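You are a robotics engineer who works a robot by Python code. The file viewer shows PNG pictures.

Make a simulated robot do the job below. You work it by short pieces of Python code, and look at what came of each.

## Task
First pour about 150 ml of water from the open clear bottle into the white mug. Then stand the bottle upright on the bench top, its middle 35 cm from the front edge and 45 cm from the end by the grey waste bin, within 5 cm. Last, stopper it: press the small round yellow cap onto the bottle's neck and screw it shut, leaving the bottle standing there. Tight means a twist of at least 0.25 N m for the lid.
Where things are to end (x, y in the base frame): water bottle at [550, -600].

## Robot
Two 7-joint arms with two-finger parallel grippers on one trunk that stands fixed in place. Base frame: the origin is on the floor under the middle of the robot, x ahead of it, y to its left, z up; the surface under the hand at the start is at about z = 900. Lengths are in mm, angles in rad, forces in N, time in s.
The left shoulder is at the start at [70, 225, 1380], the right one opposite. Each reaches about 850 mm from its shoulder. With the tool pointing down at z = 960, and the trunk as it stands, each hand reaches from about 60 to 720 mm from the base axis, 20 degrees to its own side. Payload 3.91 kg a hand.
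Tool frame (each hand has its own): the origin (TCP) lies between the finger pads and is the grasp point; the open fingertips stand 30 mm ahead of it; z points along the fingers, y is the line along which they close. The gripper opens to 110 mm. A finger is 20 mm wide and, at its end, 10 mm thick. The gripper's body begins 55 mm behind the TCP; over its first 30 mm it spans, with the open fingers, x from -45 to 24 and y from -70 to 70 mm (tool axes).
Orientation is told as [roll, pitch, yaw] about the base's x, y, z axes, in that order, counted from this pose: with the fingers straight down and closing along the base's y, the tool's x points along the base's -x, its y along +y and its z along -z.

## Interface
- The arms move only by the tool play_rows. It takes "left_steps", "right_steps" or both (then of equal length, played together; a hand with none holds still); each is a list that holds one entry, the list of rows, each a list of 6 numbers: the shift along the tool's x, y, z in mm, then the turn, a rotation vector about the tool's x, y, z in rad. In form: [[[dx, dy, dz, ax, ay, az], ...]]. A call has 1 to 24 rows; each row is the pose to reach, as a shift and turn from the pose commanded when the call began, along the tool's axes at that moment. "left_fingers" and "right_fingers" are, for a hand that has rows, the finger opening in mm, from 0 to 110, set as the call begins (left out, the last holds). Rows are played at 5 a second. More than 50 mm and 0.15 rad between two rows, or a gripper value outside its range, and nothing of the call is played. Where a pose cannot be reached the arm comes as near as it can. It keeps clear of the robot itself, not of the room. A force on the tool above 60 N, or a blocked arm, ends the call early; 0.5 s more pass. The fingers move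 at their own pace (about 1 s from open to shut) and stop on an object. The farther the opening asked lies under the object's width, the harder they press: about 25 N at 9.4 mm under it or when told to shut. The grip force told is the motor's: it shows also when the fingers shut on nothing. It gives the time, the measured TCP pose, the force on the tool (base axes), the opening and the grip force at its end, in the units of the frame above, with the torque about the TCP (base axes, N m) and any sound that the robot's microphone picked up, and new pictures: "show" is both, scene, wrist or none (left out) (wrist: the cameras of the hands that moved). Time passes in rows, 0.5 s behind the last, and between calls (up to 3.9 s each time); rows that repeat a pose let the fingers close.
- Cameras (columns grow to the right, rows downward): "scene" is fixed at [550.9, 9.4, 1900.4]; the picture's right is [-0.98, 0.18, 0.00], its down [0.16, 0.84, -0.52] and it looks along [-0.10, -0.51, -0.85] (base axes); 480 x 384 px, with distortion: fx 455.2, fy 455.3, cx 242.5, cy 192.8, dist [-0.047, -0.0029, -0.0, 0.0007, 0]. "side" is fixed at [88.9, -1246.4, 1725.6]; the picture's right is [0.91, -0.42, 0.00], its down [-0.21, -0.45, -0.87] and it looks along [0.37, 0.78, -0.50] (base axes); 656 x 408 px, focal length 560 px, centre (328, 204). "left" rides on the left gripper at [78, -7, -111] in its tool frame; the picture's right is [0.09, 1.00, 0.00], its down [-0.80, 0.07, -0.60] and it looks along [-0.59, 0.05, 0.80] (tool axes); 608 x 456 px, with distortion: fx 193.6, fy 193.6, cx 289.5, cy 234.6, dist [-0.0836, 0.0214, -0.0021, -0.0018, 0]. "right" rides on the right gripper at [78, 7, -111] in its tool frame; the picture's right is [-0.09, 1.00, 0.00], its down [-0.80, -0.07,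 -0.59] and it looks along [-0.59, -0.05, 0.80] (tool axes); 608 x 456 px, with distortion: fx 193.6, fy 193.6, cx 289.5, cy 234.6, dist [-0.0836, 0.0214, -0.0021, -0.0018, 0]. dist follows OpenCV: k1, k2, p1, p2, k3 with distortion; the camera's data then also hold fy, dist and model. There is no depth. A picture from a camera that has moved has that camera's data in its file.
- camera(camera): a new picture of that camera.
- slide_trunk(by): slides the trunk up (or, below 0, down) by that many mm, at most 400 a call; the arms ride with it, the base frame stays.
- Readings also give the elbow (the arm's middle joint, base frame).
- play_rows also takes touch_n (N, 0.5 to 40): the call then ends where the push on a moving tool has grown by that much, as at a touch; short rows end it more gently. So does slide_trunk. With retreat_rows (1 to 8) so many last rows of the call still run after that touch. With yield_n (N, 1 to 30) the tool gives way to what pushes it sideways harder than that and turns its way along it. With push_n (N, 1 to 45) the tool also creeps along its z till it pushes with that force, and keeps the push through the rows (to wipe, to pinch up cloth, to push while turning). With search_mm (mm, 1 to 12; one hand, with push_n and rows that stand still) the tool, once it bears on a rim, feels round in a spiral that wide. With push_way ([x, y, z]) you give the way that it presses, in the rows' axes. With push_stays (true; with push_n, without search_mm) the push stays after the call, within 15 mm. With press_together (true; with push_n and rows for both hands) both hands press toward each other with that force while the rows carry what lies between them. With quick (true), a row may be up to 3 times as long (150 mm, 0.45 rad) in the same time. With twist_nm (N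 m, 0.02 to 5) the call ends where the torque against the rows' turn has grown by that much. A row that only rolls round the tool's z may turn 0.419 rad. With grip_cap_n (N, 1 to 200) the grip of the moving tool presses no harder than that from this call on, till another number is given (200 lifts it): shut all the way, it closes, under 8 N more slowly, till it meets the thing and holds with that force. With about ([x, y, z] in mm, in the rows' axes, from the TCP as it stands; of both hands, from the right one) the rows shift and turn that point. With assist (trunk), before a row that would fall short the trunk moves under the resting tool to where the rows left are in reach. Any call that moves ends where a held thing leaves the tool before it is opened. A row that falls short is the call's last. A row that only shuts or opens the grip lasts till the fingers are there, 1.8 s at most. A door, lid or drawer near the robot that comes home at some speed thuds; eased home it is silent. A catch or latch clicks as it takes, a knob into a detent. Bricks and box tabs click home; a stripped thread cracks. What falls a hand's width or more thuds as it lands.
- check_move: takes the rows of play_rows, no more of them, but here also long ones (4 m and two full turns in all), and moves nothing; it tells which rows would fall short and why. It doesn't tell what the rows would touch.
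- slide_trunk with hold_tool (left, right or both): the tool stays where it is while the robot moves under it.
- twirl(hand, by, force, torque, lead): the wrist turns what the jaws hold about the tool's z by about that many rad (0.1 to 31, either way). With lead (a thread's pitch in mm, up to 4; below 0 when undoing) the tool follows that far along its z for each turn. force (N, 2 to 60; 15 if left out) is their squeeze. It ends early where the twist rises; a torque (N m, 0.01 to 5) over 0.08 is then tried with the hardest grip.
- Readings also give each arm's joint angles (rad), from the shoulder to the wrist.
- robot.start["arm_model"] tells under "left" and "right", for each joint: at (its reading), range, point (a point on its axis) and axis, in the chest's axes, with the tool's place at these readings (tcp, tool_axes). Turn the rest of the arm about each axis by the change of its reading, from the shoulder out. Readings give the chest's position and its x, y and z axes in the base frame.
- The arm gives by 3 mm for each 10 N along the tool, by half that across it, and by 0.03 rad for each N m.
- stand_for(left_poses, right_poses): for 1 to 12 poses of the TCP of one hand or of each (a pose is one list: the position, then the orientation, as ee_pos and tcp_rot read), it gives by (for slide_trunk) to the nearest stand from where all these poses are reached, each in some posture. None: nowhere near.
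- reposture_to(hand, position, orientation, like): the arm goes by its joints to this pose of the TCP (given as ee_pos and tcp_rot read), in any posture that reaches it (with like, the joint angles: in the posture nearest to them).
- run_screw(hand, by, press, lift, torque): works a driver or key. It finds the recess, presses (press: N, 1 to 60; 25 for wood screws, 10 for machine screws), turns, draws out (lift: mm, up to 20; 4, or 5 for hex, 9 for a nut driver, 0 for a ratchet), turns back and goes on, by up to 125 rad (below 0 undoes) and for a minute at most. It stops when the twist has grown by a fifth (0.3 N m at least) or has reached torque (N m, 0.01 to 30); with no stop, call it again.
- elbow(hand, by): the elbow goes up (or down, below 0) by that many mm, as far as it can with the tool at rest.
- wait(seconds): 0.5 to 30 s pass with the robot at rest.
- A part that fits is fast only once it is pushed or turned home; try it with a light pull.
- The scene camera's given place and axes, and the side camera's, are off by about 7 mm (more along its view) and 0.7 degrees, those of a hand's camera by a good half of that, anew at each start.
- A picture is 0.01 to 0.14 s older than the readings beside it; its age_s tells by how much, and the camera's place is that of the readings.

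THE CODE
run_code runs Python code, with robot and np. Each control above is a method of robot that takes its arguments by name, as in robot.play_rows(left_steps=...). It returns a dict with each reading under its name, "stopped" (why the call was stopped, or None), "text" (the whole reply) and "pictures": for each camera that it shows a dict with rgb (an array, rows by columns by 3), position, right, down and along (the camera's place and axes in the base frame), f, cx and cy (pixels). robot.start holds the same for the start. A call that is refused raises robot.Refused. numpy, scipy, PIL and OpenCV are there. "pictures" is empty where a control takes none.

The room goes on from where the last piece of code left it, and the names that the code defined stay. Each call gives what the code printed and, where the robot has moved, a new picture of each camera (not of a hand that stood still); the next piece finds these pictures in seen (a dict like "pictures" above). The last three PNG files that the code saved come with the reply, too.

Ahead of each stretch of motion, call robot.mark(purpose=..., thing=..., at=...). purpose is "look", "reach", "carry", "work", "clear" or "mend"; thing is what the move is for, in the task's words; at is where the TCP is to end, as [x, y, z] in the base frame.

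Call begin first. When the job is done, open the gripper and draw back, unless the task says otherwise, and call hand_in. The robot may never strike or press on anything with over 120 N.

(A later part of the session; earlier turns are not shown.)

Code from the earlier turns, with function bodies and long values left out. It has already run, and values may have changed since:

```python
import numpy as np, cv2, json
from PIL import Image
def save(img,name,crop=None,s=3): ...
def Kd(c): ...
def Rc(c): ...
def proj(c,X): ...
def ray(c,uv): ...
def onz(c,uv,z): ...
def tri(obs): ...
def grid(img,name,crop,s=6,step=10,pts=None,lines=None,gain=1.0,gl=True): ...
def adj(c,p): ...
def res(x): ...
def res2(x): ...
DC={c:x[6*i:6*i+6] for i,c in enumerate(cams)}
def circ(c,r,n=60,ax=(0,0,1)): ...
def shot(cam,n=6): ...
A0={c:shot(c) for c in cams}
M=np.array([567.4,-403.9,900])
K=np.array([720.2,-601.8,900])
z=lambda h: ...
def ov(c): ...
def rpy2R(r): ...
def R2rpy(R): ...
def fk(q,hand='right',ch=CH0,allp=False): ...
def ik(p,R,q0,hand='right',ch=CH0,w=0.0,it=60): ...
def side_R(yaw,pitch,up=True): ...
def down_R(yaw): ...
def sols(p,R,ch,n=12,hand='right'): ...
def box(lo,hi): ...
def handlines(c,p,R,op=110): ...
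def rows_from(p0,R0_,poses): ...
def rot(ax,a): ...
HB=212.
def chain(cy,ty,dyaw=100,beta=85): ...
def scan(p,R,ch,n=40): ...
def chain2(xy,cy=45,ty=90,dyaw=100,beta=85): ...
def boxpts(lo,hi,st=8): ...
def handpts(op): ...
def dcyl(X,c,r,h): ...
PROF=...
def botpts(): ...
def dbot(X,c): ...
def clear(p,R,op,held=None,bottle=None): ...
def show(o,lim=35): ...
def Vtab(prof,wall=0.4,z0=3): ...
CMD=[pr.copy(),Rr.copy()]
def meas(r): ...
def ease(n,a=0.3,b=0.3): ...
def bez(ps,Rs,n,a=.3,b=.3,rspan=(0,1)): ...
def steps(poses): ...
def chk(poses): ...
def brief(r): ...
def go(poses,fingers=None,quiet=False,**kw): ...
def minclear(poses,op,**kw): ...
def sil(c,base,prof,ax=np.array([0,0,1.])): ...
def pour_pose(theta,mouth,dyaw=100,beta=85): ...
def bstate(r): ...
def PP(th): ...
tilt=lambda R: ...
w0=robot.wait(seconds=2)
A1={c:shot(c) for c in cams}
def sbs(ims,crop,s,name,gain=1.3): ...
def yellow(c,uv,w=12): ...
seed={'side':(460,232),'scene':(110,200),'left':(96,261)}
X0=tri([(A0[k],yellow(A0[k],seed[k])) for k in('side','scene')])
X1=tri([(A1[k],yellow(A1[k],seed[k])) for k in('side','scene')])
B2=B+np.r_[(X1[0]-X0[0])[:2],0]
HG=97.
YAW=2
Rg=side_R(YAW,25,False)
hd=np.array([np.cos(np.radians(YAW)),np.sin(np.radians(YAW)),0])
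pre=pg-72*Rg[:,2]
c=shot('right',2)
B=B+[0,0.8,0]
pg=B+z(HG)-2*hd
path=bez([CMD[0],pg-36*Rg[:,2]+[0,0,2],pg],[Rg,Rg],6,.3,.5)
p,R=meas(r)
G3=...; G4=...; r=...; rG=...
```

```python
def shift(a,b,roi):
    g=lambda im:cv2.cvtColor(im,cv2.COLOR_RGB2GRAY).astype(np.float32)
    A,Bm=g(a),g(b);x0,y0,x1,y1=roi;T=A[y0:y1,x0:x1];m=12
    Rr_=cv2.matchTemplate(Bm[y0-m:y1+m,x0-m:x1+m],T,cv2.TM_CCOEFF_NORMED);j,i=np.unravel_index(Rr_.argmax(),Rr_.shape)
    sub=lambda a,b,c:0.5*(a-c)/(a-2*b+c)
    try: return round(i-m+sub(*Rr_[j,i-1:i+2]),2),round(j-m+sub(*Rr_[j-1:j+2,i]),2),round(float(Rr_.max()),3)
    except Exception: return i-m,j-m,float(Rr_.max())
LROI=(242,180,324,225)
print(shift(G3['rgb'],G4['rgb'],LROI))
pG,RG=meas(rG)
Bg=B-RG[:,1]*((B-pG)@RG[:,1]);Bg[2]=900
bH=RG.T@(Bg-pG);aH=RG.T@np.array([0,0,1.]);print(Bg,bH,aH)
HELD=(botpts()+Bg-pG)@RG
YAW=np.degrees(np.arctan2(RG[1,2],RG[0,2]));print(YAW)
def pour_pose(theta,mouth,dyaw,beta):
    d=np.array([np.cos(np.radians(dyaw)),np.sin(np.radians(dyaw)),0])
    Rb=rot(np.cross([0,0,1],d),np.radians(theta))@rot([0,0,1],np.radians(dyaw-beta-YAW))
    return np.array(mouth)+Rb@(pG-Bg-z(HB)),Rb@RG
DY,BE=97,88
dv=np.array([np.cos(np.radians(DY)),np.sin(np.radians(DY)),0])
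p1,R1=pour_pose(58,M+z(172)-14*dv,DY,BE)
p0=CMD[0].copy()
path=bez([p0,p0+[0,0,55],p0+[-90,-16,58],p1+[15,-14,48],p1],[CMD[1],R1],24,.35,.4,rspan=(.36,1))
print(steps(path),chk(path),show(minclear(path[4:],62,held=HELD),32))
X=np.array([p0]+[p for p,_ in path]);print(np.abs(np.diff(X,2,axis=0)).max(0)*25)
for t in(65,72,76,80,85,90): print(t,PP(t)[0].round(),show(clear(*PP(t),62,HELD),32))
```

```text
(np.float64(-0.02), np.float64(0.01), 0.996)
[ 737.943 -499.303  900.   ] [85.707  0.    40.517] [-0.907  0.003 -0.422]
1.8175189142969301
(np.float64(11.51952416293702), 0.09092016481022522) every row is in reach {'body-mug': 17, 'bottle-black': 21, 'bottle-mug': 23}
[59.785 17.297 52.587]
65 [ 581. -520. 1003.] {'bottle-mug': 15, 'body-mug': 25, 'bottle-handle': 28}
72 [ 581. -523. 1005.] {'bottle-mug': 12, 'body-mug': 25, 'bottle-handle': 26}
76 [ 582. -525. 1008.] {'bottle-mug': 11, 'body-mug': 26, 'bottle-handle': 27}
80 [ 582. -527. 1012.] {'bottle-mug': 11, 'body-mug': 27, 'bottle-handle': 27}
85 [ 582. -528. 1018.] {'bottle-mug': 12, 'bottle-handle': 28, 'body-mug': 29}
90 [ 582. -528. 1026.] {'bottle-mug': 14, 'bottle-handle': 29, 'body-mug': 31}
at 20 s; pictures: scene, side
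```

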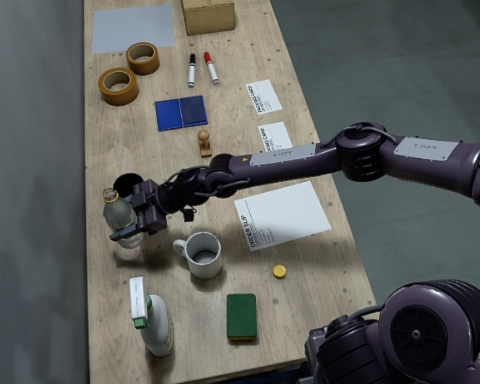

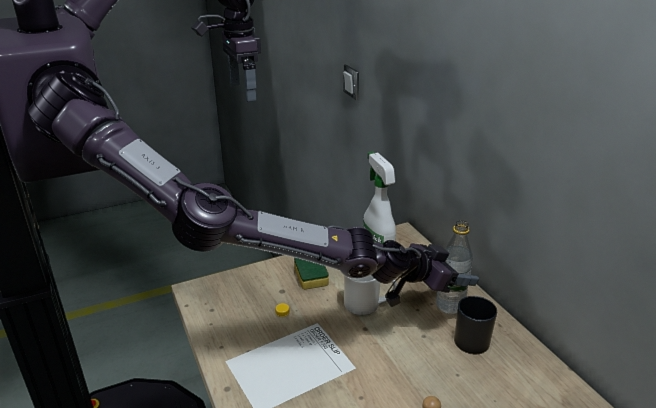

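```python
path=bez([p0,p0+[-40,-2,22],p0+[-105,-28,24],p1+[8,-26,24],p1],[CMD[1],R1],24,.3,.4,rspan=(.38,1))
print(steps(path),chk(path))
for p,R in path: print(p.round(),round(tilt(R)),(p+R@(bH+aH*HB)-M).round(),show(clear(p,R,62,HELD),32))
```

```text
(np.float64(9.639910103826786), 0.09156613780988833) every row is in reach
[ 735. -499. 1010.] 0 [168. -94. 227.] {'bottle-table': 15, 'fing-black': 23, 'body-black': 29}
[ 732. -499. 1011.] 0 [165. -95. 228.] {'bottle-table': 16, 'fing-black': 23, 'body-black': 31}
[ 728. -500. 1013.] 0 [161. -95. 230.] {'bottle-table': 18, 'fing-black': 22}
[ 722. -501. 1016.] 0 [155. -96. 233.] {'bottle-table': 21, 'fing-black': 23}
[ 714. -502. 1018.] 0 [147. -97. 235.] {'bottle-table': 23, 'fing-black': 23, 'bottle-black': 31}
[ 706. -504. 1021.] 0 [139. -99. 238.] {'fing-black': 24, 'bottle-table': 26, 'bottle-black': 30}
[ 697. -506. 1023.] 0 [ 130. -101.  240.] {'fing-black': 22, 'bottle-table': 28, 'bottle-black': 30}
[ 688. -508. 1025.] 0 [ 121. -104.  242.] {'fing-black': 21, 'bottle-table': 30, 'bottle-black': 30}
[ 679. -511. 1026.] 0 [ 112. -106.  244.] {'fing-black': 22, 'bottle-black': 31, 'bottle-table': 32}
[ 669. -514. 1028.] 3 [ 102. -103.  245.] {'fing-black': 25, 'bottle-black': 29, 'bottle-table': 31}
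[ 660. -516. 1029.] 8 [ 92. -95. 245.] {'bottle-black': 25, 'fing-black': 30, 'bottle-table': 31}
[ 651. -519. 1029.] 14 [ 82. -87. 243.] {'bottle-black': 23, 'body-mug': 29, 'bottle-table': 30}
[ 642. -522. 1030.] 19 [ 72. -80. 241.] {'bottle-black': 24, 'body-mug': 27, 'bottle-table': 31}
[ 632. -524. 1030.] 24 [ 61. -72. 237.] {'bottle-black': 26, 'body-mug': 28, 'bottle-table': 31}
[ 623. -526. 1030.] 29 [ 51. -65. 232.] {'body-mug': 30, 'bottle-black': 30}
[ 614. -528. 1029.] 34 [ 41. -58. 225.] {'body-mug': 30}
[ 605. -529. 1027.] 39 [ 30. -51. 218.] {'body-mug': 28}
[ 597. -529. 1025.] 44 [ 21. -44. 209.] {'body-mug': 25}
[ 590. -527. 1022.] 48 [ 14. -36. 200.] {'body-mug': 21}
[ 586. -524. 1018.] 51 [  8. -29. 191.] {'body-mug': 20}
[ 583. -521. 1015.] 54 [  5. -23. 183.] {'body-mug': 20}
[ 582. -519. 1012.] 56 [  3. -18. 177.] {'body-mug': 20, 'bottle-mug': 27}
[ 581. -517. 1011.] 58 [  2. -15. 173.] {'body-mug': 20, 'bottle-mug': 24}
[ 581. -517. 1010.] 58 [  2. -14. 172.] {'body-mug': 20, 'bottle-mug': 23}
at 20 s; pictures: scene, side
```

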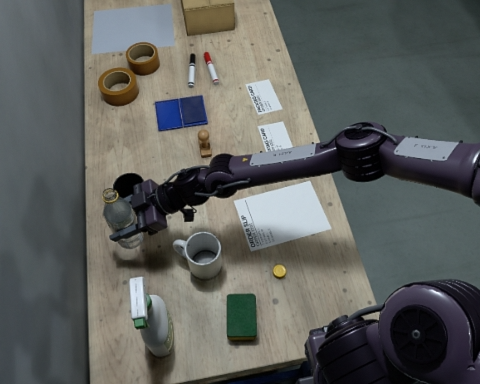

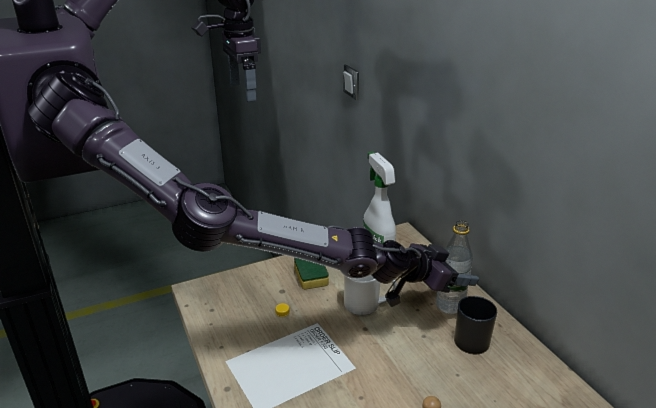

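```python
def bstate(r):
    p,R=meas(r);return round(tilt(R),2),(p+R@(bH+aH*HB)-M).round(1)
robot.mark(purpose='carry',thing='water bottle',at=[round(float(v)) for v in p1])
r=go(path)
print(bstate(r))
if not r['stopped']:
    w0=robot.wait(seconds=2);brief(w0);print(bstate(w0))
G5=shot('right',3);print(shift(G3['rgb'],G5['rgb'],LROI))
A2={c:shot(c,4) for c in('scene','side','left')}
def botlines(c,r):
    p,R=meas(r);b=p+R@bH;a=R@aH
    return sil(c,b,PROF,a)+[proj(c,circ(b+a*212,13,ax=a)),proj(c,circ(M+z(95),39.5))]
rr=w0 if not r['stopped'] else r
grid(A2['scene']['rgb'],'a.png',(150,160,260,290),7,gain=1.3,lines=botlines(A2['scene'],rr),gl=False)
grid(A2['side']['rgb'],'b.png',(320,225,450,380),6,gain=1.3,lines=botlines(A2['side'],rr),gl=False)
grid(A2['left']['rgb'],'c.png',(50,120,180,230),7,gain=1.2,lines=botlines(A2['left'],rr),gl=False)
```

```text
{'stopped': None, 't': 25.3, 'right_ee_pos': [579.9, -515.4, 1008.8], 'right_tcp_rot': [-1.284, -0.491, 1.187], 'right_wrist_force': [0.7, 0.1, -4.4], 'right_torque': [0.07, 0.02, 0.0], 'right_opening': 60.5, 'right_grasp_force': 24.4, 'right_joint angles': [0.367, 1.225, -1.133, 1.428, 0.583, -0.309, 0.347], 'right_elbow': [122.7, -500.9, 1272.7], 'chest position': [6.3, -4.9, 1379.6]}
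["right joints allow a turn about the tool's z of: [6.283, -3.491]"]
err [-0.8  1.3 -1.3] [ 0.001 -0.001 -0.008]
(57.98, array([  1.6, -12.6, 170.7]))
{'stopped': None, 't': 27.3, 'right_ee_pos': [579.9, -515.3, 1008.8], 'right_tcp_rot': [-1.284, -0.491, 1.187], 'right_wrist_force': [0.0, -0.5, -4.4], 'right_mean force': [0.13, 0.05, -3.99], 'right_torque': [0.06, -0.04, 0.01], 'right_opening': 60.5, 'right_grasp_force': 24.4, 'right_joint angles': [0.367, 1.225, -1.133, 1.428, 0.583, -0.309, 0.347], 'right_elbow': [121.5, -502.2, 1273.1], 'chest position': [6.3, -4.9, 1379.6]}
(57.98, array([  1.6, -12.5, 170.7]))
(np.float64(0.17), np.float64(-0.1), 0.847)
at 27 s; pictures: scene, right, side, a.png, b.png, c.png
```

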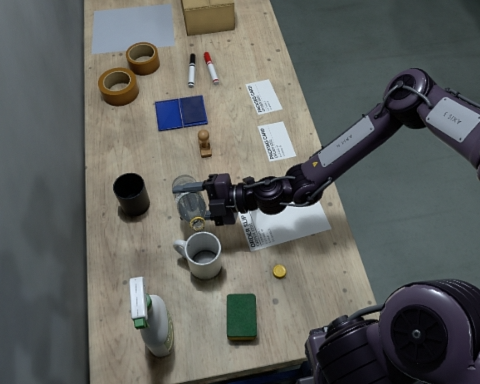

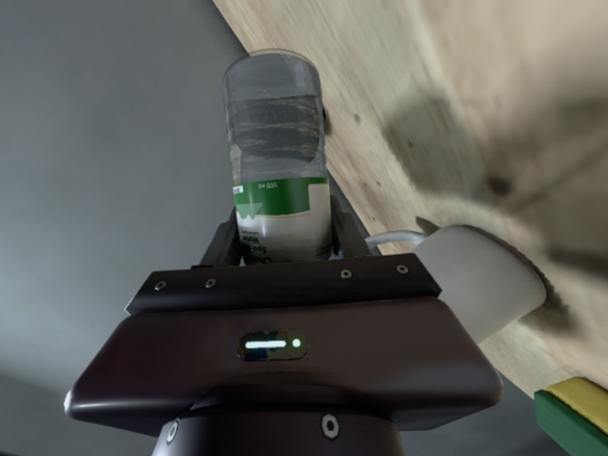

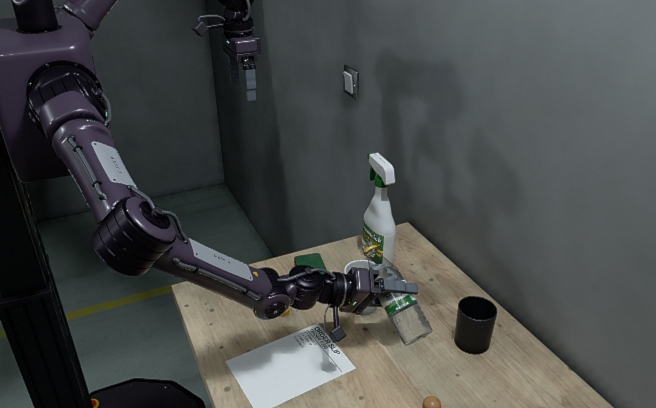

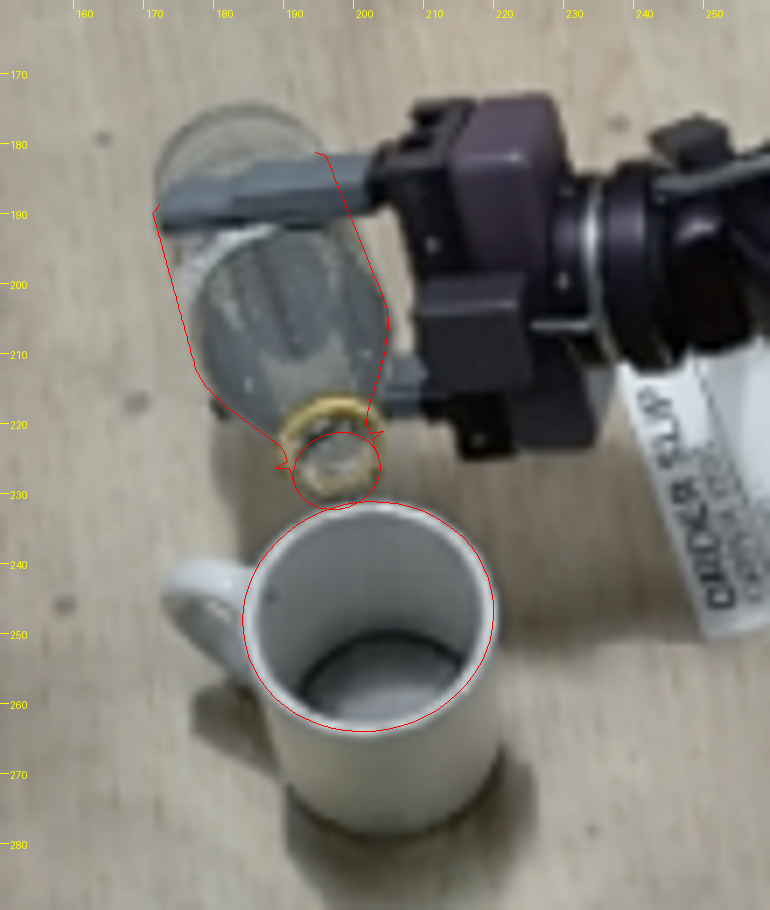

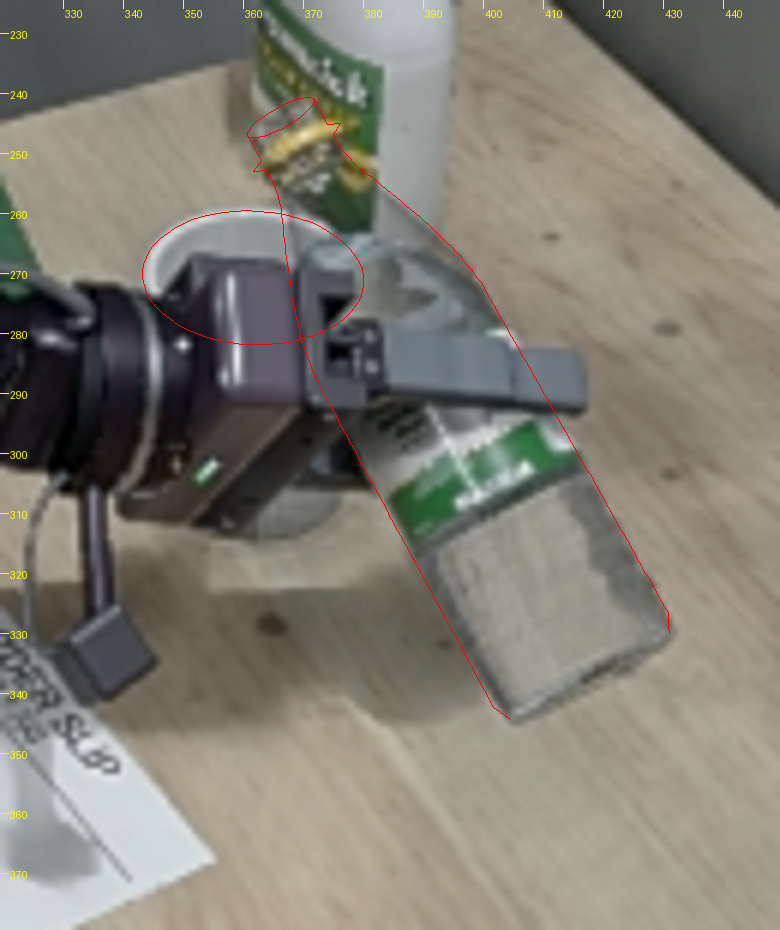

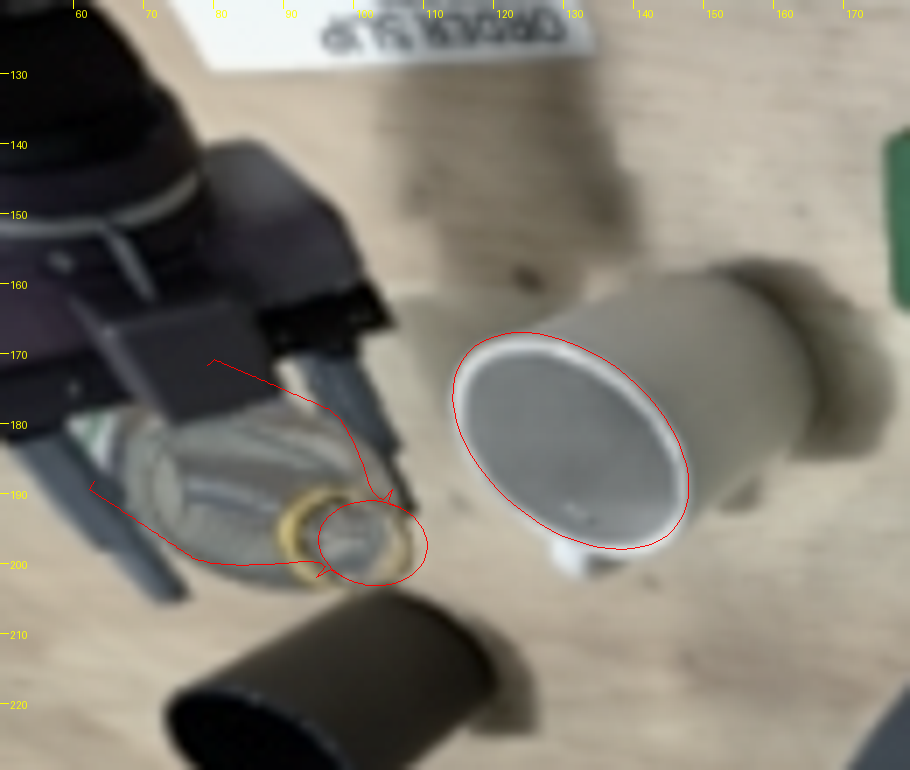

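```python
def PP(th):
    h=np.interp(th,[40,58,65,72,76,80,85,90],[205,172,154,142,137,133,129,127]);bk=np.interp(th,[40,58,70,90],[45,14,7,7])
    return pour_pose(th,M+z(h)-bk*dv,DY,BE)
TH=58.
def tilt_to(th,n,hold=0,a=.3,b=.4,**kw):
    global TH
    ths=list(TH+(th-TH)*ease(n,a,b))+[th]*hold
    r=go([PP(t) for t in ths],**kw);TH=th;print(bstate(r));return r
robot.mark(purpose='work',thing='pour water from the bottle into the white mug',at=[round(float(v)) for v in PP(82)[0]])
r=tilt_to(72,10)
def look(r,tag=''):
    global A3
    A3={c:shot(c,5) for c in('scene','side','left')}
    ims=[]
    for k,crop,s in(('scene',(165,165,235,285),7),('side',(345,235,440,355),7),('left',(70,140,170,224),10)):
        im=np.clip(255*(A3[k]['rgb']/255.)**(1/1.2),0,255).astype(np.uint8)
        im=Image.fromarray(im).crop(crop);ims.append(np.array(im.resize((im.width*s,im.height*s),Image.BICUBIC)))
    Image.fromarray(np.concatenate(ims[:2],1)).save('a.png');Image.fromarray(ims[2]).save('b.png')
    return A3
H={72:look(r)}
```

```text
{'stopped': None, 't': 29.6, 'right_ee_pos': [581.6, -519.1, 1004.0], 'right_tcp_rot': [-1.402, -0.27, 1.234], 'right_wrist_force': [-0.6, 0.3, -4.4], 'right_torque': [0.12, -0.02, 0.03], 'right_opening': 60.5, 'right_grasp_force': 24.9, 'right_joint angles': [0.375, 1.15, -1.176, 1.344, 0.726, -0.312, 0.084], 'right_elbow': [127.8, -490.4, 1254.1], 'chest position': [6.3, -4.9, 1379.6]}
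["right joints allow a turn about the tool's z of: [6.109, -3.316]"]
err [ 0.3  2.5 -2.1] [-0.002  0.002 -0.005]
(72.1, array([  1.8,  -4.3, 139.7]))
at 30 s; pictures: scene, right, side, a.png, b.png
```

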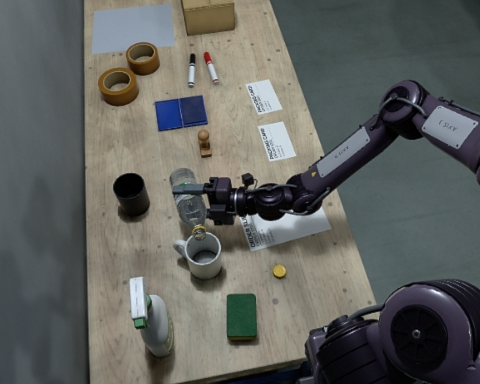

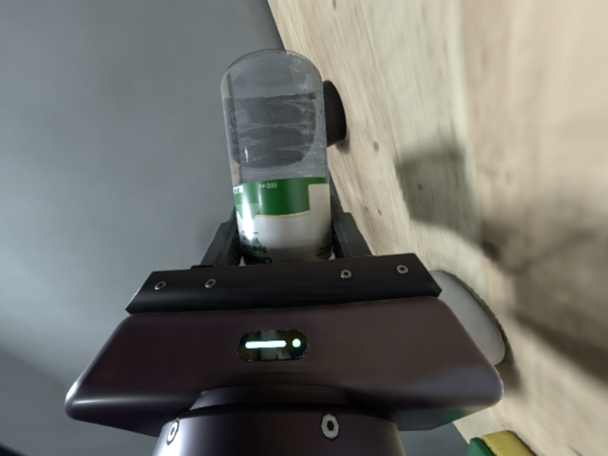

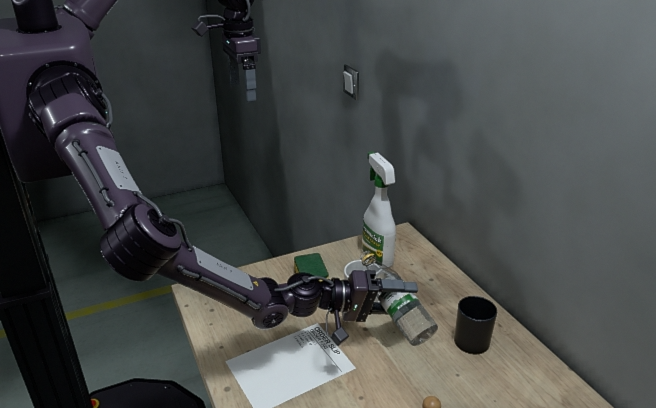

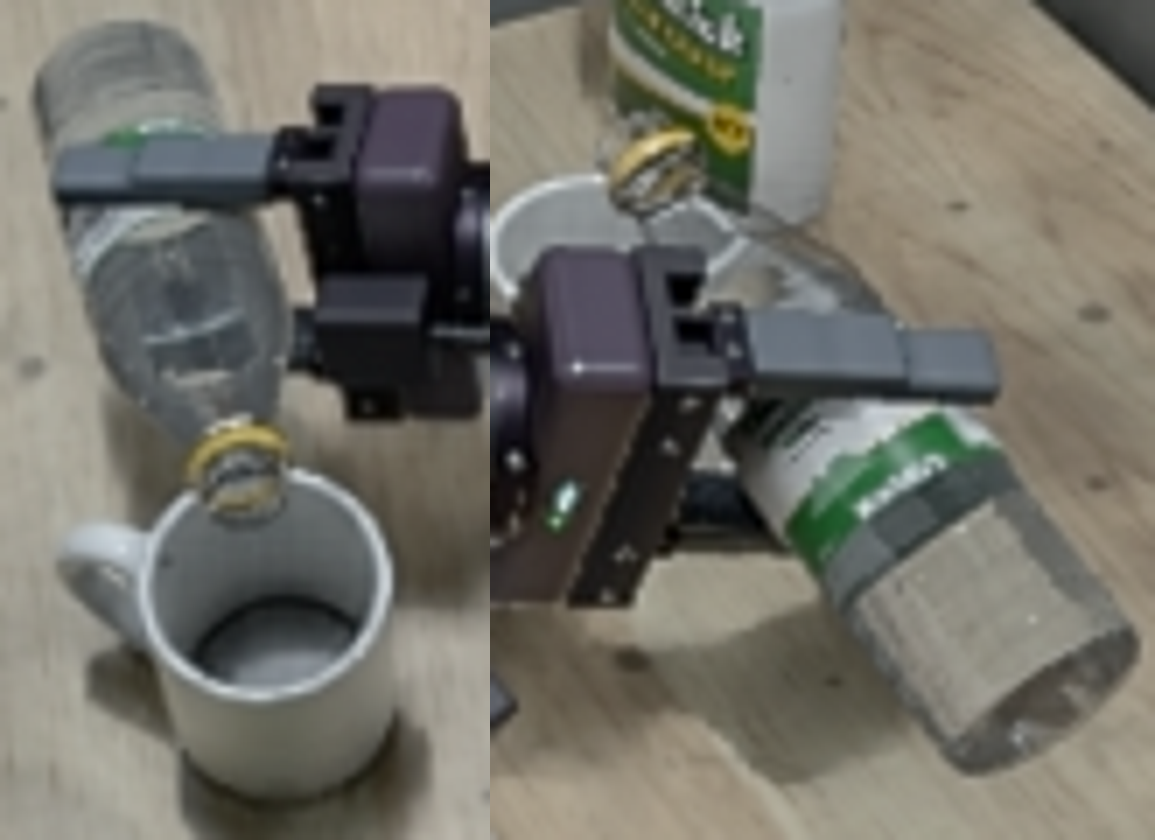

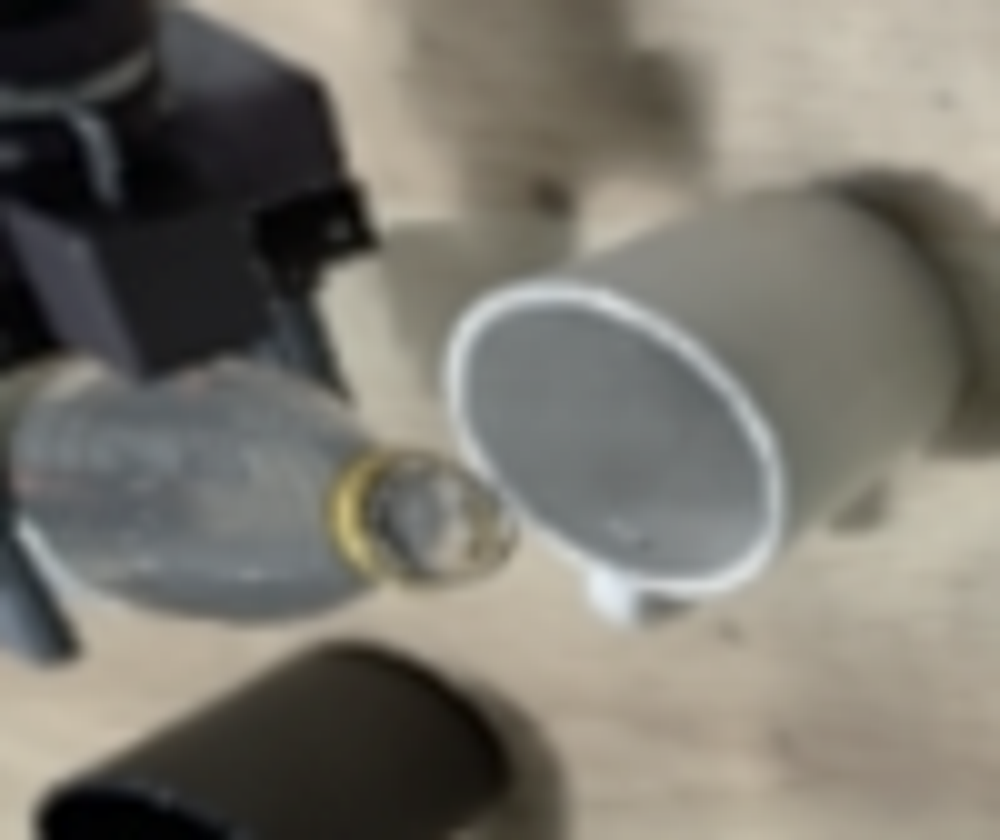

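```python
p,R=meas(r)
print(tri([(A3['scene'],(198.5,230.9)),(A3['side'],(368.4,258.5)),(A3['left'],(109.3,191.2))]),p+R@(bH+aH*200))
r=tilt_to(80,14,hold=6,a=.2,b=.4)
H[80]=look(r)
```

```text
(array([ 569.673, -424.513, 1039.701]), [array([-0.4, -0.8]), array([-0.5, -0.1]), array([ 0.8, -0.1])]) [ 570.504 -419.514 1036.047]
{'stopped': None, 't': 34.2, 'right_ee_pos': [581.1, -524.1, 1010.8], 'right_tcp_rot': [-1.47, -0.146, 1.252], 'right_wrist_force': [0.2, 0.0, -4.1], 'right_mean force': [-0.03, -0.06, -3.93], 'right_torque': [0.09, -0.03, 0.01], 'right_opening': 60.5, 'right_grasp_force': 25.3, 'right_joint angles': [0.38, 1.124, -1.197, 1.306, 0.808, -0.304, -0.054], 'right_elbow': [128.7, -486.9, 1246.3], 'chest position': [6.3, -4.8, 1379.6]}
["right joints allow a turn about the tool's z of: [6.109, -3.142]"]
err [-0.7  1.4 -2.1] [-0.002 -0.004 -0.001]
(80.15, array([  0.2,  -5.5, 130.5]))
at 35 s; pictures: scene, right, side, a.png, b.png
```

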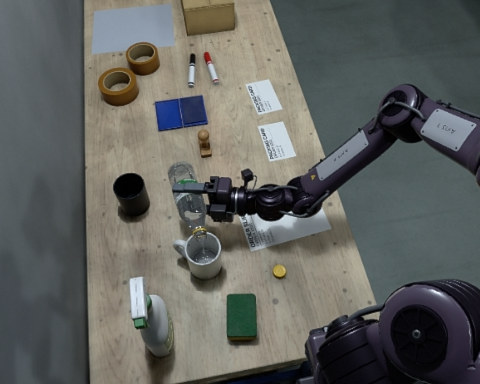

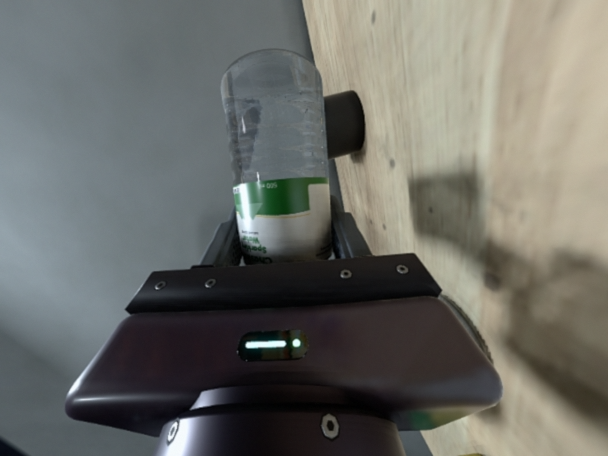

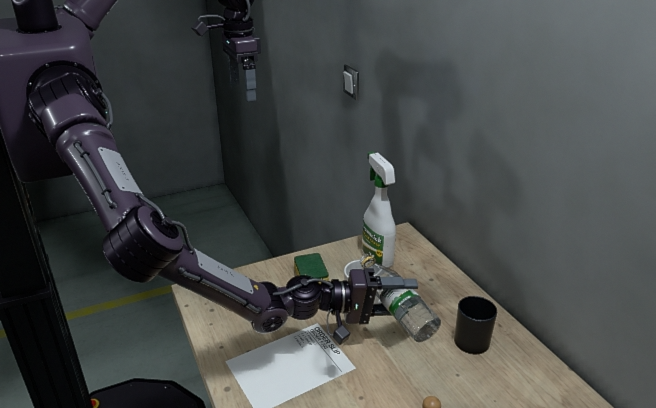

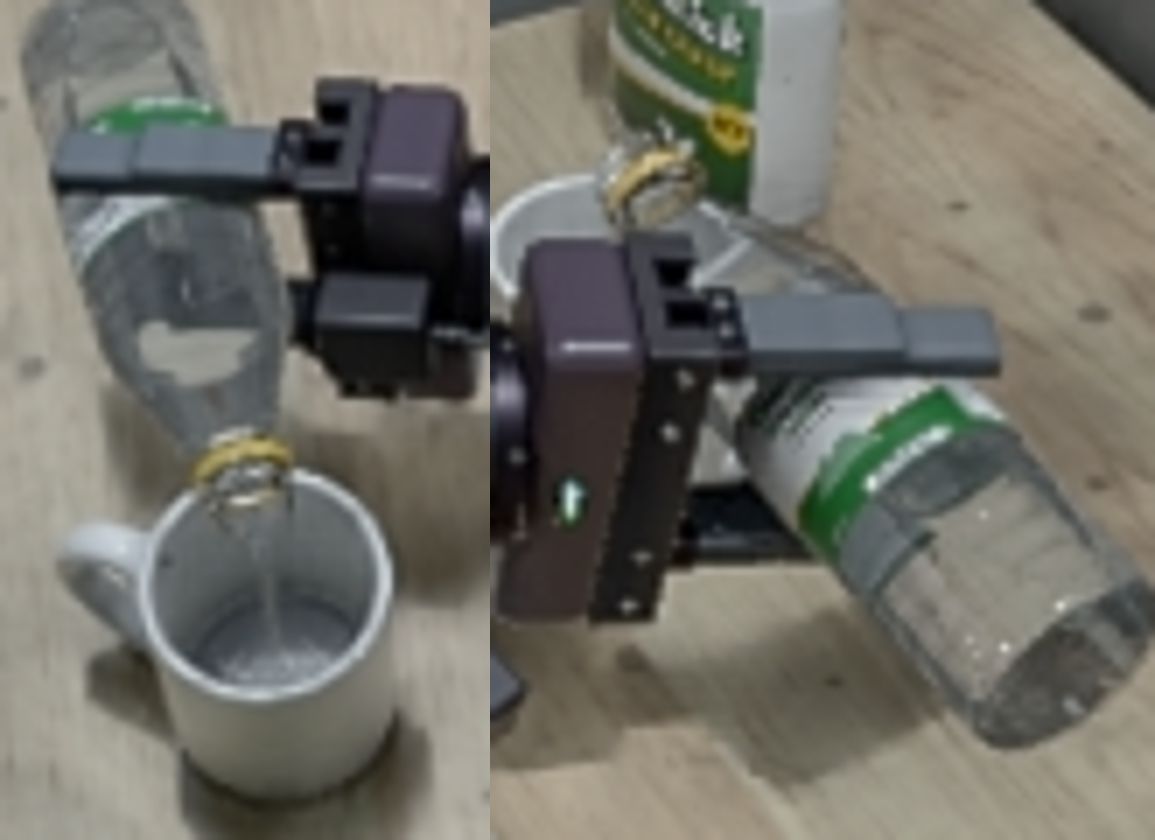

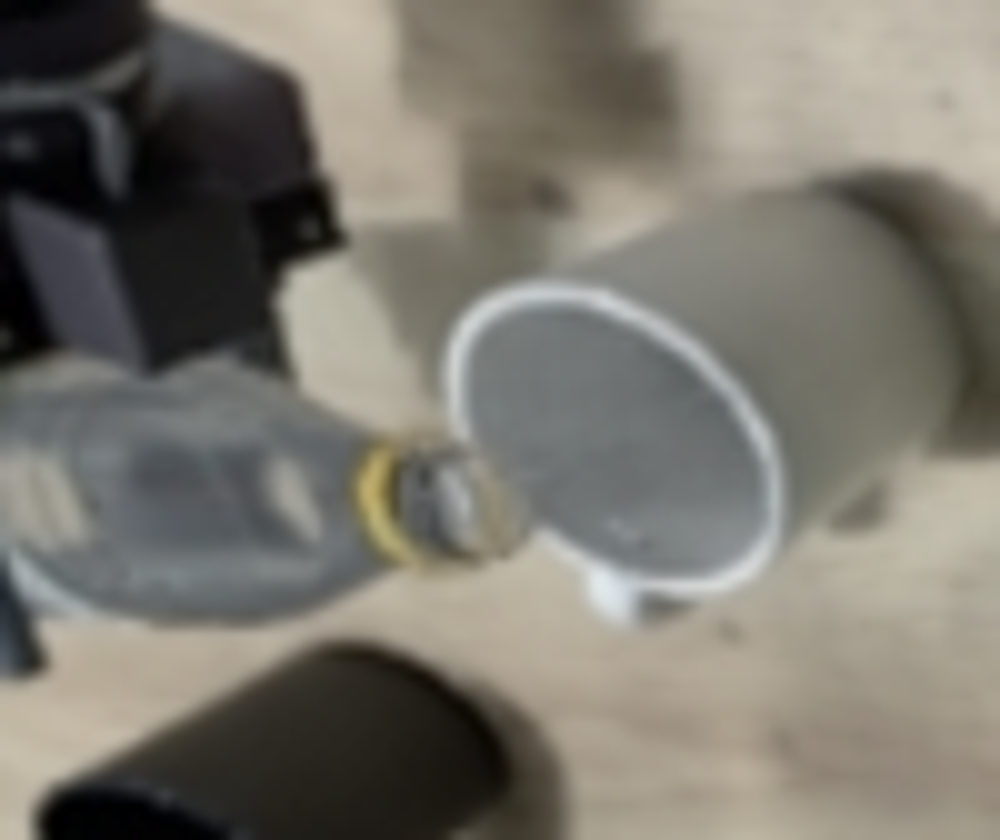

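```python
r=tilt_to(84,7,hold=9,a=.3,b=.4)
H[84]=look(r)
def mugview(cs,name,levels=None,s=14):
    out=[]
    for c in cs:
        L=[proj(c,circ(M+z(h),35.3)[0:0]) for h in []]
        grid(c['rgb'],'tmp.png',(182,226,224,270),s,step=5,gain=1.0,gl=False)
        im=np.array(Image.open('tmp.png')).astype(float);out.append(np.clip((im-40)*2.0,0,255).astype(np.uint8))
    import os;os.remove('tmp.png');Image.fromarray(np.concatenate(out,1)).save(name)
mugview([H[72]['scene'],H[80]['scene'],H[84]['scene']],'c.png',s=12)
```

```text
{'stopped': None, 't': 41.9, 'right_ee_pos': [581.2, -525.7, 1016.4], 'right_tcp_rot': [-1.499, -0.088, 1.251], 'right_wrist_force': [-0.7, 0.2, -4.3], 'right_mean force': [-0.03, -0.28, -3.45], 'right_torque': [0.04, -0.03, -0.01], 'right_opening': 60.0, 'right_grasp_force': 25.5, 'right_joint angles': [0.386, 1.117, -1.206, 1.297, 0.841, -0.304, -0.12], 'right_elbow': [134.2, -486.0, 1245.6], 'chest position': [6.2, -4.7, 1379.6]}
["right joints allow a turn about the tool's z of: [6.109, -3.142]"]
err [-0.7  0.9 -1.4] [ 0.003 -0.005 -0.005]
(83.86, array([  0.7,  -6. , 128.6]))
at 42 s; pictures: scene, right, side, a.png, b.png, c.png
```

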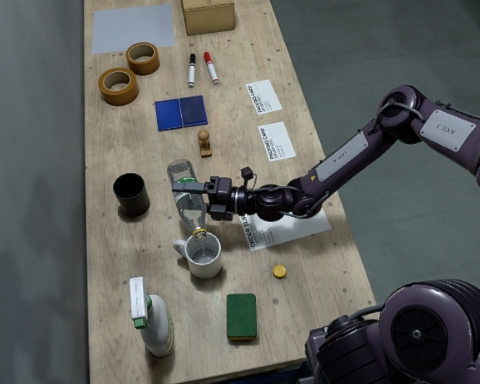

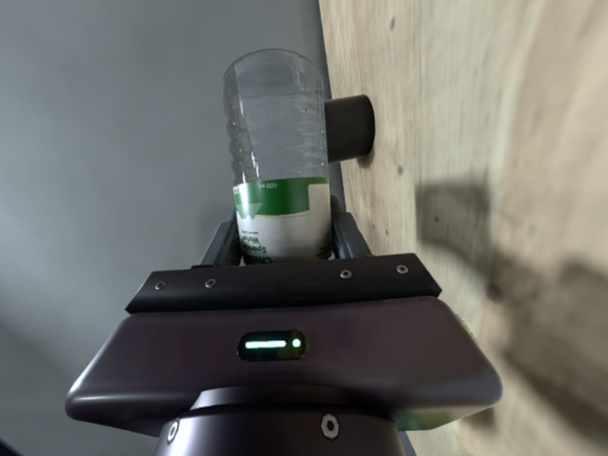

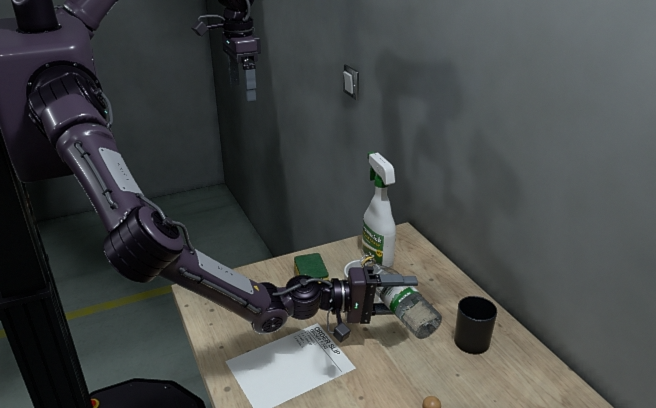

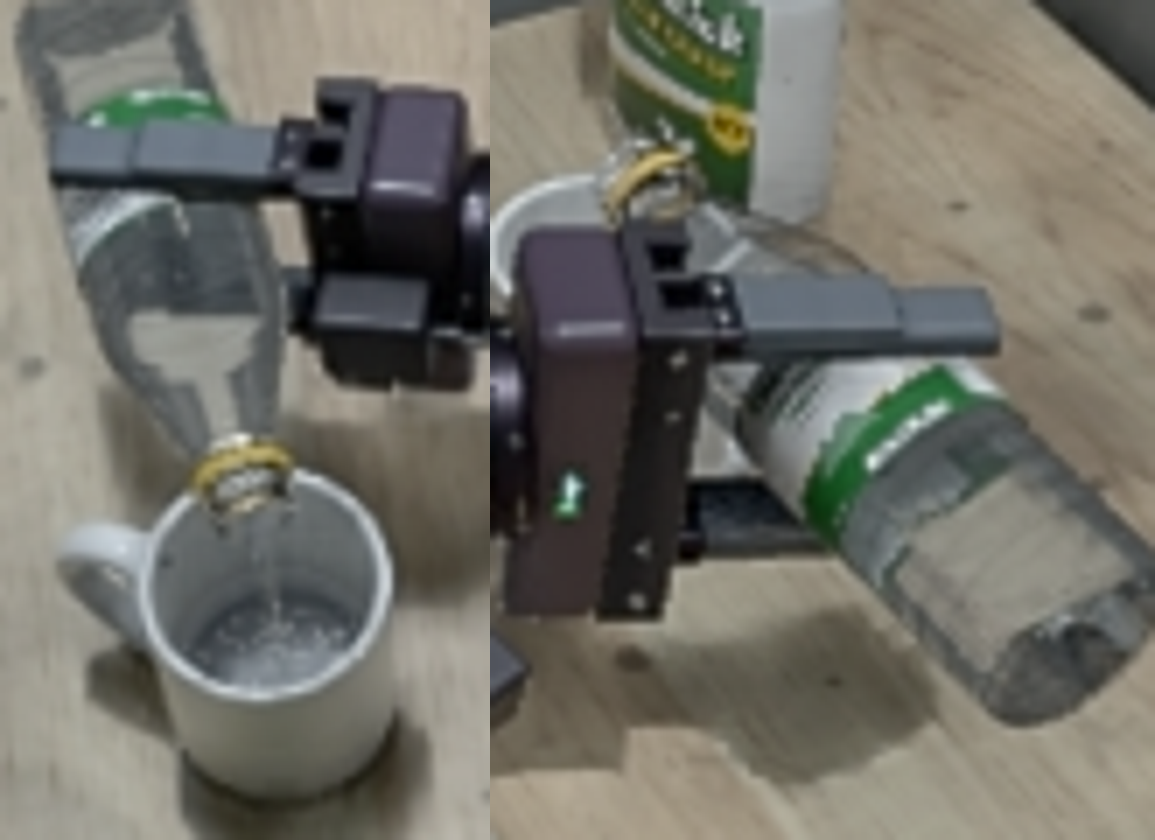

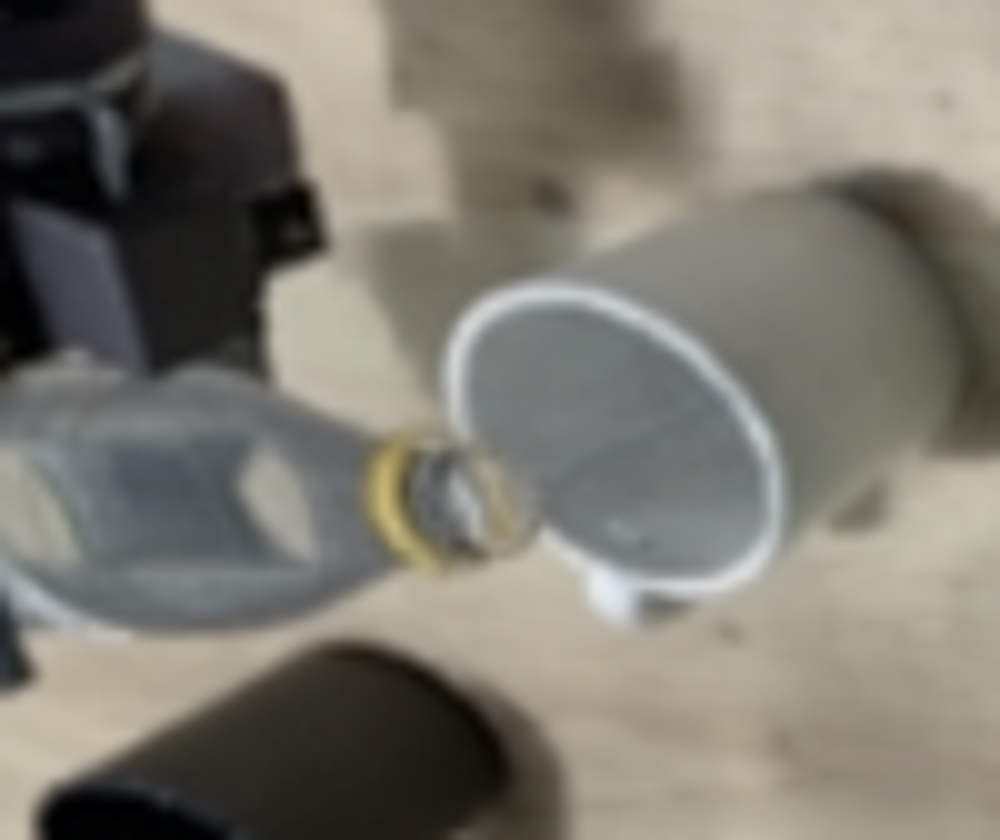

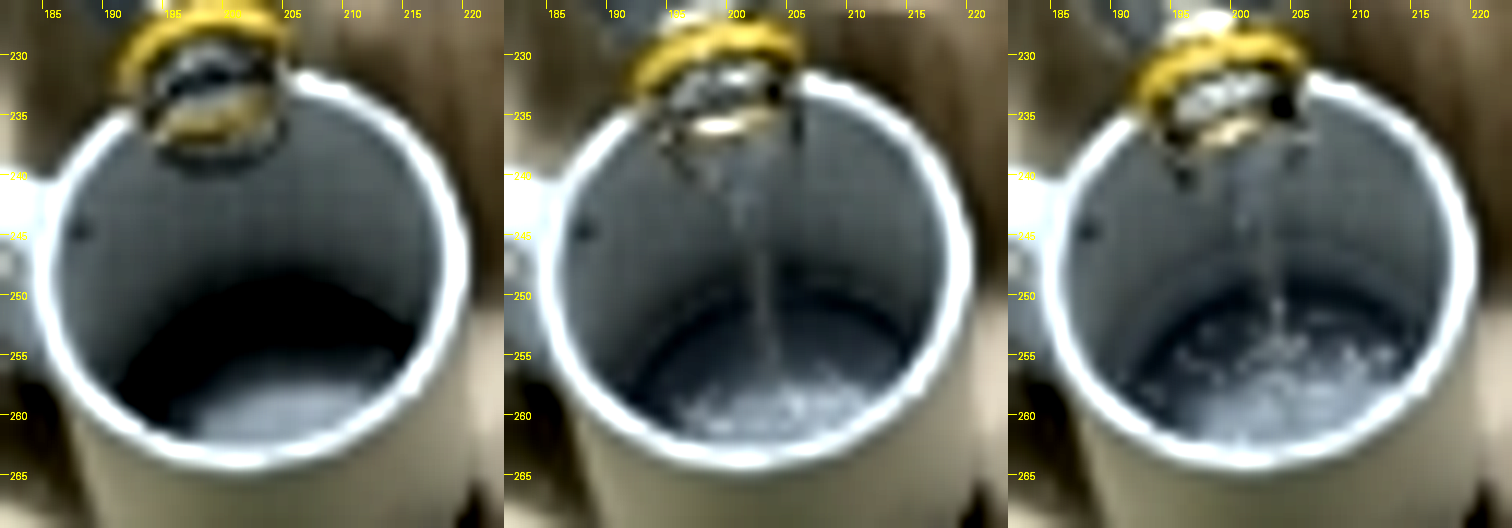

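```python
from scipy.ndimage import map_coordinates
def shotf(cam,n=12):
    ims=[robot.camera(camera=cam)['pictures'][cam] for i in range(n)]
    p=dict(ims[-1]);p['f32']=np.mean([i['rgb'].astype(float) for i in ims],0);p['rgb']=p['f32'].round().astype(np.uint8)
    return adj(p,DC[cam])
def img(c): return c.get('f32',c['rgb'].astype(float))
# fit the rim's ridge in the first scene picture
c=A0['scene'];g=img(c).mean(2)
def ridge(q):
    uv=proj(c,circ([q[0],q[1],994.5],q[2],120));return -map_coordinates(g,[uv[:,1],uv[:,0]],order=3).mean()
from scipy.optimize import minimize
o=minimize(ridge,[567,-403,37.5],method='Nelder-Mead');print(o.x);Mq=o.x
def wall(c,ri,hs,az=np.r_[np.radians(np.linspace(-135,-100,12)),np.radians(np.linspace(-75,-45,12))]):
    out=[]
    for h in hs:
        X=np.c_[Mq[0]+ri*np.cos(az),Mq[1]+ri*np.sin(az),np.full(len(az),900+h)];uv=proj(c,X)
        out.append([map_coordinates(img(c)[...,k],[uv[:,1],uv[:,0]],order=1).mean() for k in range(3)])
    return np.array(out)
H[84]['scene2']=shotf('scene',20)
hs=np.arange(-10,70,2.5);ri=Mq[2]-1.8
W=[wall(k,ri,hs) for k in(A0['scene'],H[72]['scene'],H[80]['scene'],H[84]['scene'],H[84]['scene2'])]
for i,h in enumerate(hs): print(h,[w[i].mean().round(1) for w in W],[round(float((w[i]-W[1][i]).mean()),1) for w in W[2:]],[round(float(w[i,2]-w[i,0]),1) for w in W[1:]])
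```

```text
[ 567.171 -403.882   38.217]
-10.0 [np.float64(19.4), np.float64(19.5), np.float64(48.1), np.float64(58.7), np.float64(61.2)] [28.7, 39.2, 41.8] [2.8, 8.4, 9.2, 9.4]
-7.5 [np.float64(15.6), np.float64(15.6), np.float64(45.4), np.float64(55.1), np.float64(59.9)] [29.8, 39.6, 44.4] [2.6, 8.2, 9.1, 9.2]
-5.0 [np.float64(14.2), np.float64(14.1), np.float64(43.7), np.float64(51.5), np.float64(58.3)] [29.6, 37.4, 44.1] [2.6, 7.9, 9.1, 9.1]
-2.5 [np.float64(17.0), np.float64(16.9), np.float64(44.1), np.float64(48.6), np.float64(56.0)] [27.2, 31.7, 39.1] [2.6, 7.5, 9.0, 9.1]
0.0 [np.float64(23.4), np.float64(23.4), np.float64(46.5), np.float64(47.1), np.float64(53.5)] [23.2, 23.7, 30.2] [2.8, 6.9, 9.0, 9.0]
2.5 [np.float64(32.2), np.float64(32.1), np.float64(50.1), np.float64(48.3), np.float64(51.9)] [18.0, 16.2, 19.7] [2.9, 6.3, 8.9, 9.0]
5.0 [np.float64(40.3), np.float64(40.0), np.float64(53.2), np.float64(51.8), np.float64(51.7)] [13.1, 11.8, 11.6] [3.1, 5.7, 8.8, 9.0]
7.5 [np.float64(45.2), np.float64(44.9), np.float64(54.1), np.float64(56.7), np.float64(53.9)] [9.2, 11.7, 9.0] [3.3, 5.2, 8.6, 8.9]
10.0 [np.float64(48.3), np.float64(48.0), np.float64(54.0), np.float64(61.2), np.float64(57.4)] [5.9, 13.2, 9.4] [3.5, 4.9, 8.3, 8.8]
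12.5 [np.float64(51.0), np.float64(50.8), np.float64(54.4), np.float64(64.7), np.float64(61.4)] [3.6, 14.0, 10.6] [3.6, 4.6, 8.1, 8.7]
15.0 [np.float64(53.9), np.float64(53.7), np.float64(56.1), np.float64(67.4), np.float64(65.3)] [2.4, 13.7, 11.6] [3.8, 4.4, 7.8, 8.6]
17.5 [np.float64(56.9), np.float64(56.7), np.float64(58.6), np.float64(69.5), np.float64(68.6)] [2.0, 12.9, 11.9] [4.0, 4.4, 7.4, 8.4]
20.0 [np.float64(59.8), np.float64(59.6), np.float64(61.5), np.float64(70.9), np.float64(71.4)] [1.9, 11.3, 11.7] [4.2, 4.4, 6.9, 8.2]
22.5 [np.float64(62.7), np.float64(62.6), np.float64(64.2), np.float64(71.4), np.float64(73.8)] [1.7, 8.8, 11.3] [4.3, 4.6, 6.4, 7.9]
25.0 [np.float64(65.2), np.float64(65.1), np.float64(66.6), np.float64(70.8), np.float64(75.9)] [1.5, 5.7, 10.8] [4.4, 4.7, 6.2, 7.5]
27.5 [np.float64(67.3), np.float64(67.3), np.float64(68.7), np.float64(70.5), np.float64(77.4)] [1.5, 3.2, 10.1] [4.4, 4.8, 6.0, 7.1]
30.0 [np.float64(69.0), np.float64(69.1), np.float64(70.7), np.float64(71.4), np.float64(77.9)] [1.7, 2.3, 8.8] [4.4, 4.9, 5.8, 6.6]
32.5 [np.float64(70.6), np.float64(70.5), np.float64(72.5), np.float64(73.1), np.float64(77.4)] [2.0, 2.6, 6.9] [4.5, 5.0, 5.5, 6.2]
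35.0 [np.float64(72.1), np.float64(72.0), np.float64(74.2), np.float64(75.1), np.float64(77.0)] [2.2, 3.1, 5.1] [4.6, 5.1, 5.4, 5.9]
37.5 [np.float64(73.4), np.float64(73.3), np.float64(75.7), np.float64(77.0), np.float64(77.4)] [2.4, 3.7, 4.1] [4.8, 5.1, 5.3, 5.7]
40.0 [np.float64(74.6), np.float64(74.5), np.float64(77.1), np.float64(78.7), np.float64(78.5)] [2.6, 4.2, 4.0] [4.9, 5.3, 5.4, 5.5]
42.5 [np.float64(75.6), np.float64(75.3), np.float64(78.1), np.float64(80.1), np.float64(79.9)] [2.8, 4.8, 4.6] [5.0, 5.4, 5.4, 5.5]
45.0 [np.float64(76.4), np.float64(75.9), np.float64(78.8), np.float64(81.1), np.float64(81.2)] [2.8, 5.2, 5.3] [5.1, 5.3, 5.4, 5.5]
47.5 [np.float64(77.4), np.float64(76.6), np.float64(79.4), np.float64(82.0), np.float64(82.5)] [2.8, 5.4, 5.9] [5.3, 5.3, 5.5, 5.5]
50.0 [np.float64(78.4), np.float64(77.4), np.float64(80.1), np.float64(82.9), np.float64(83.7)] [2.7, 5.5, 6.3] [5.5, 5.2, 5.6, 5.4]
52.5 [np.float64(79.4), np.float64(78.2), np.float64(80.8), np.float64(83.3), np.float64(84.5)] [2.6, 5.1, 6.3] [5.6, 5.2, 5.5, 5.4]
55.0 [np.float64(80.4), np.float64(79.0), np.float64(81.3), np.float64(83.2), np.float64(84.6)] [2.3, 4.3, 5.6] [5.6, 5.2, 5.3, 5.3]
57.5 [np.float64(81.5), np.float64(79.7), np.float64(81.6), np.float64(82.8), np.float64(83.8)] [2.0, 3.1, 4.1] [5.6, 5.0, 5.2, 5.2]
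60.0 [np.float64(82.4), np.float64(80.0), np.float64(82.0), np.float64(82.3), np.float64(83.4)] [2.0, 2.3, 3.4] [5.5, 4.8, 5.2, 5.0]
62.5 [np.float64(83.3), np.float64(80.0), np.float64(82.4), np.float64(82.4), np.float64(83.8)] [2.4, 2.5, 3.8] [5.4, 4.6, 5.1, 4.7]
65.0 [np.float64(84.1), np.float64(80.1), np.float64(83.2), np.float64(83.0), np.float64(84.5)] [3.1, 2.9, 4.4] [5.2, 4.5, 4.8, 4.2]
67.5 [np.float64(84.9), np.float64(80.3), np.float64(83.9), np.float64(84.7), np.float64(85.5)] [3.6, 4.4, 5.2] [4.9, 4.2, 4.3, 3.7]
at 47 s; pictures: none, as the robot has not moved
```

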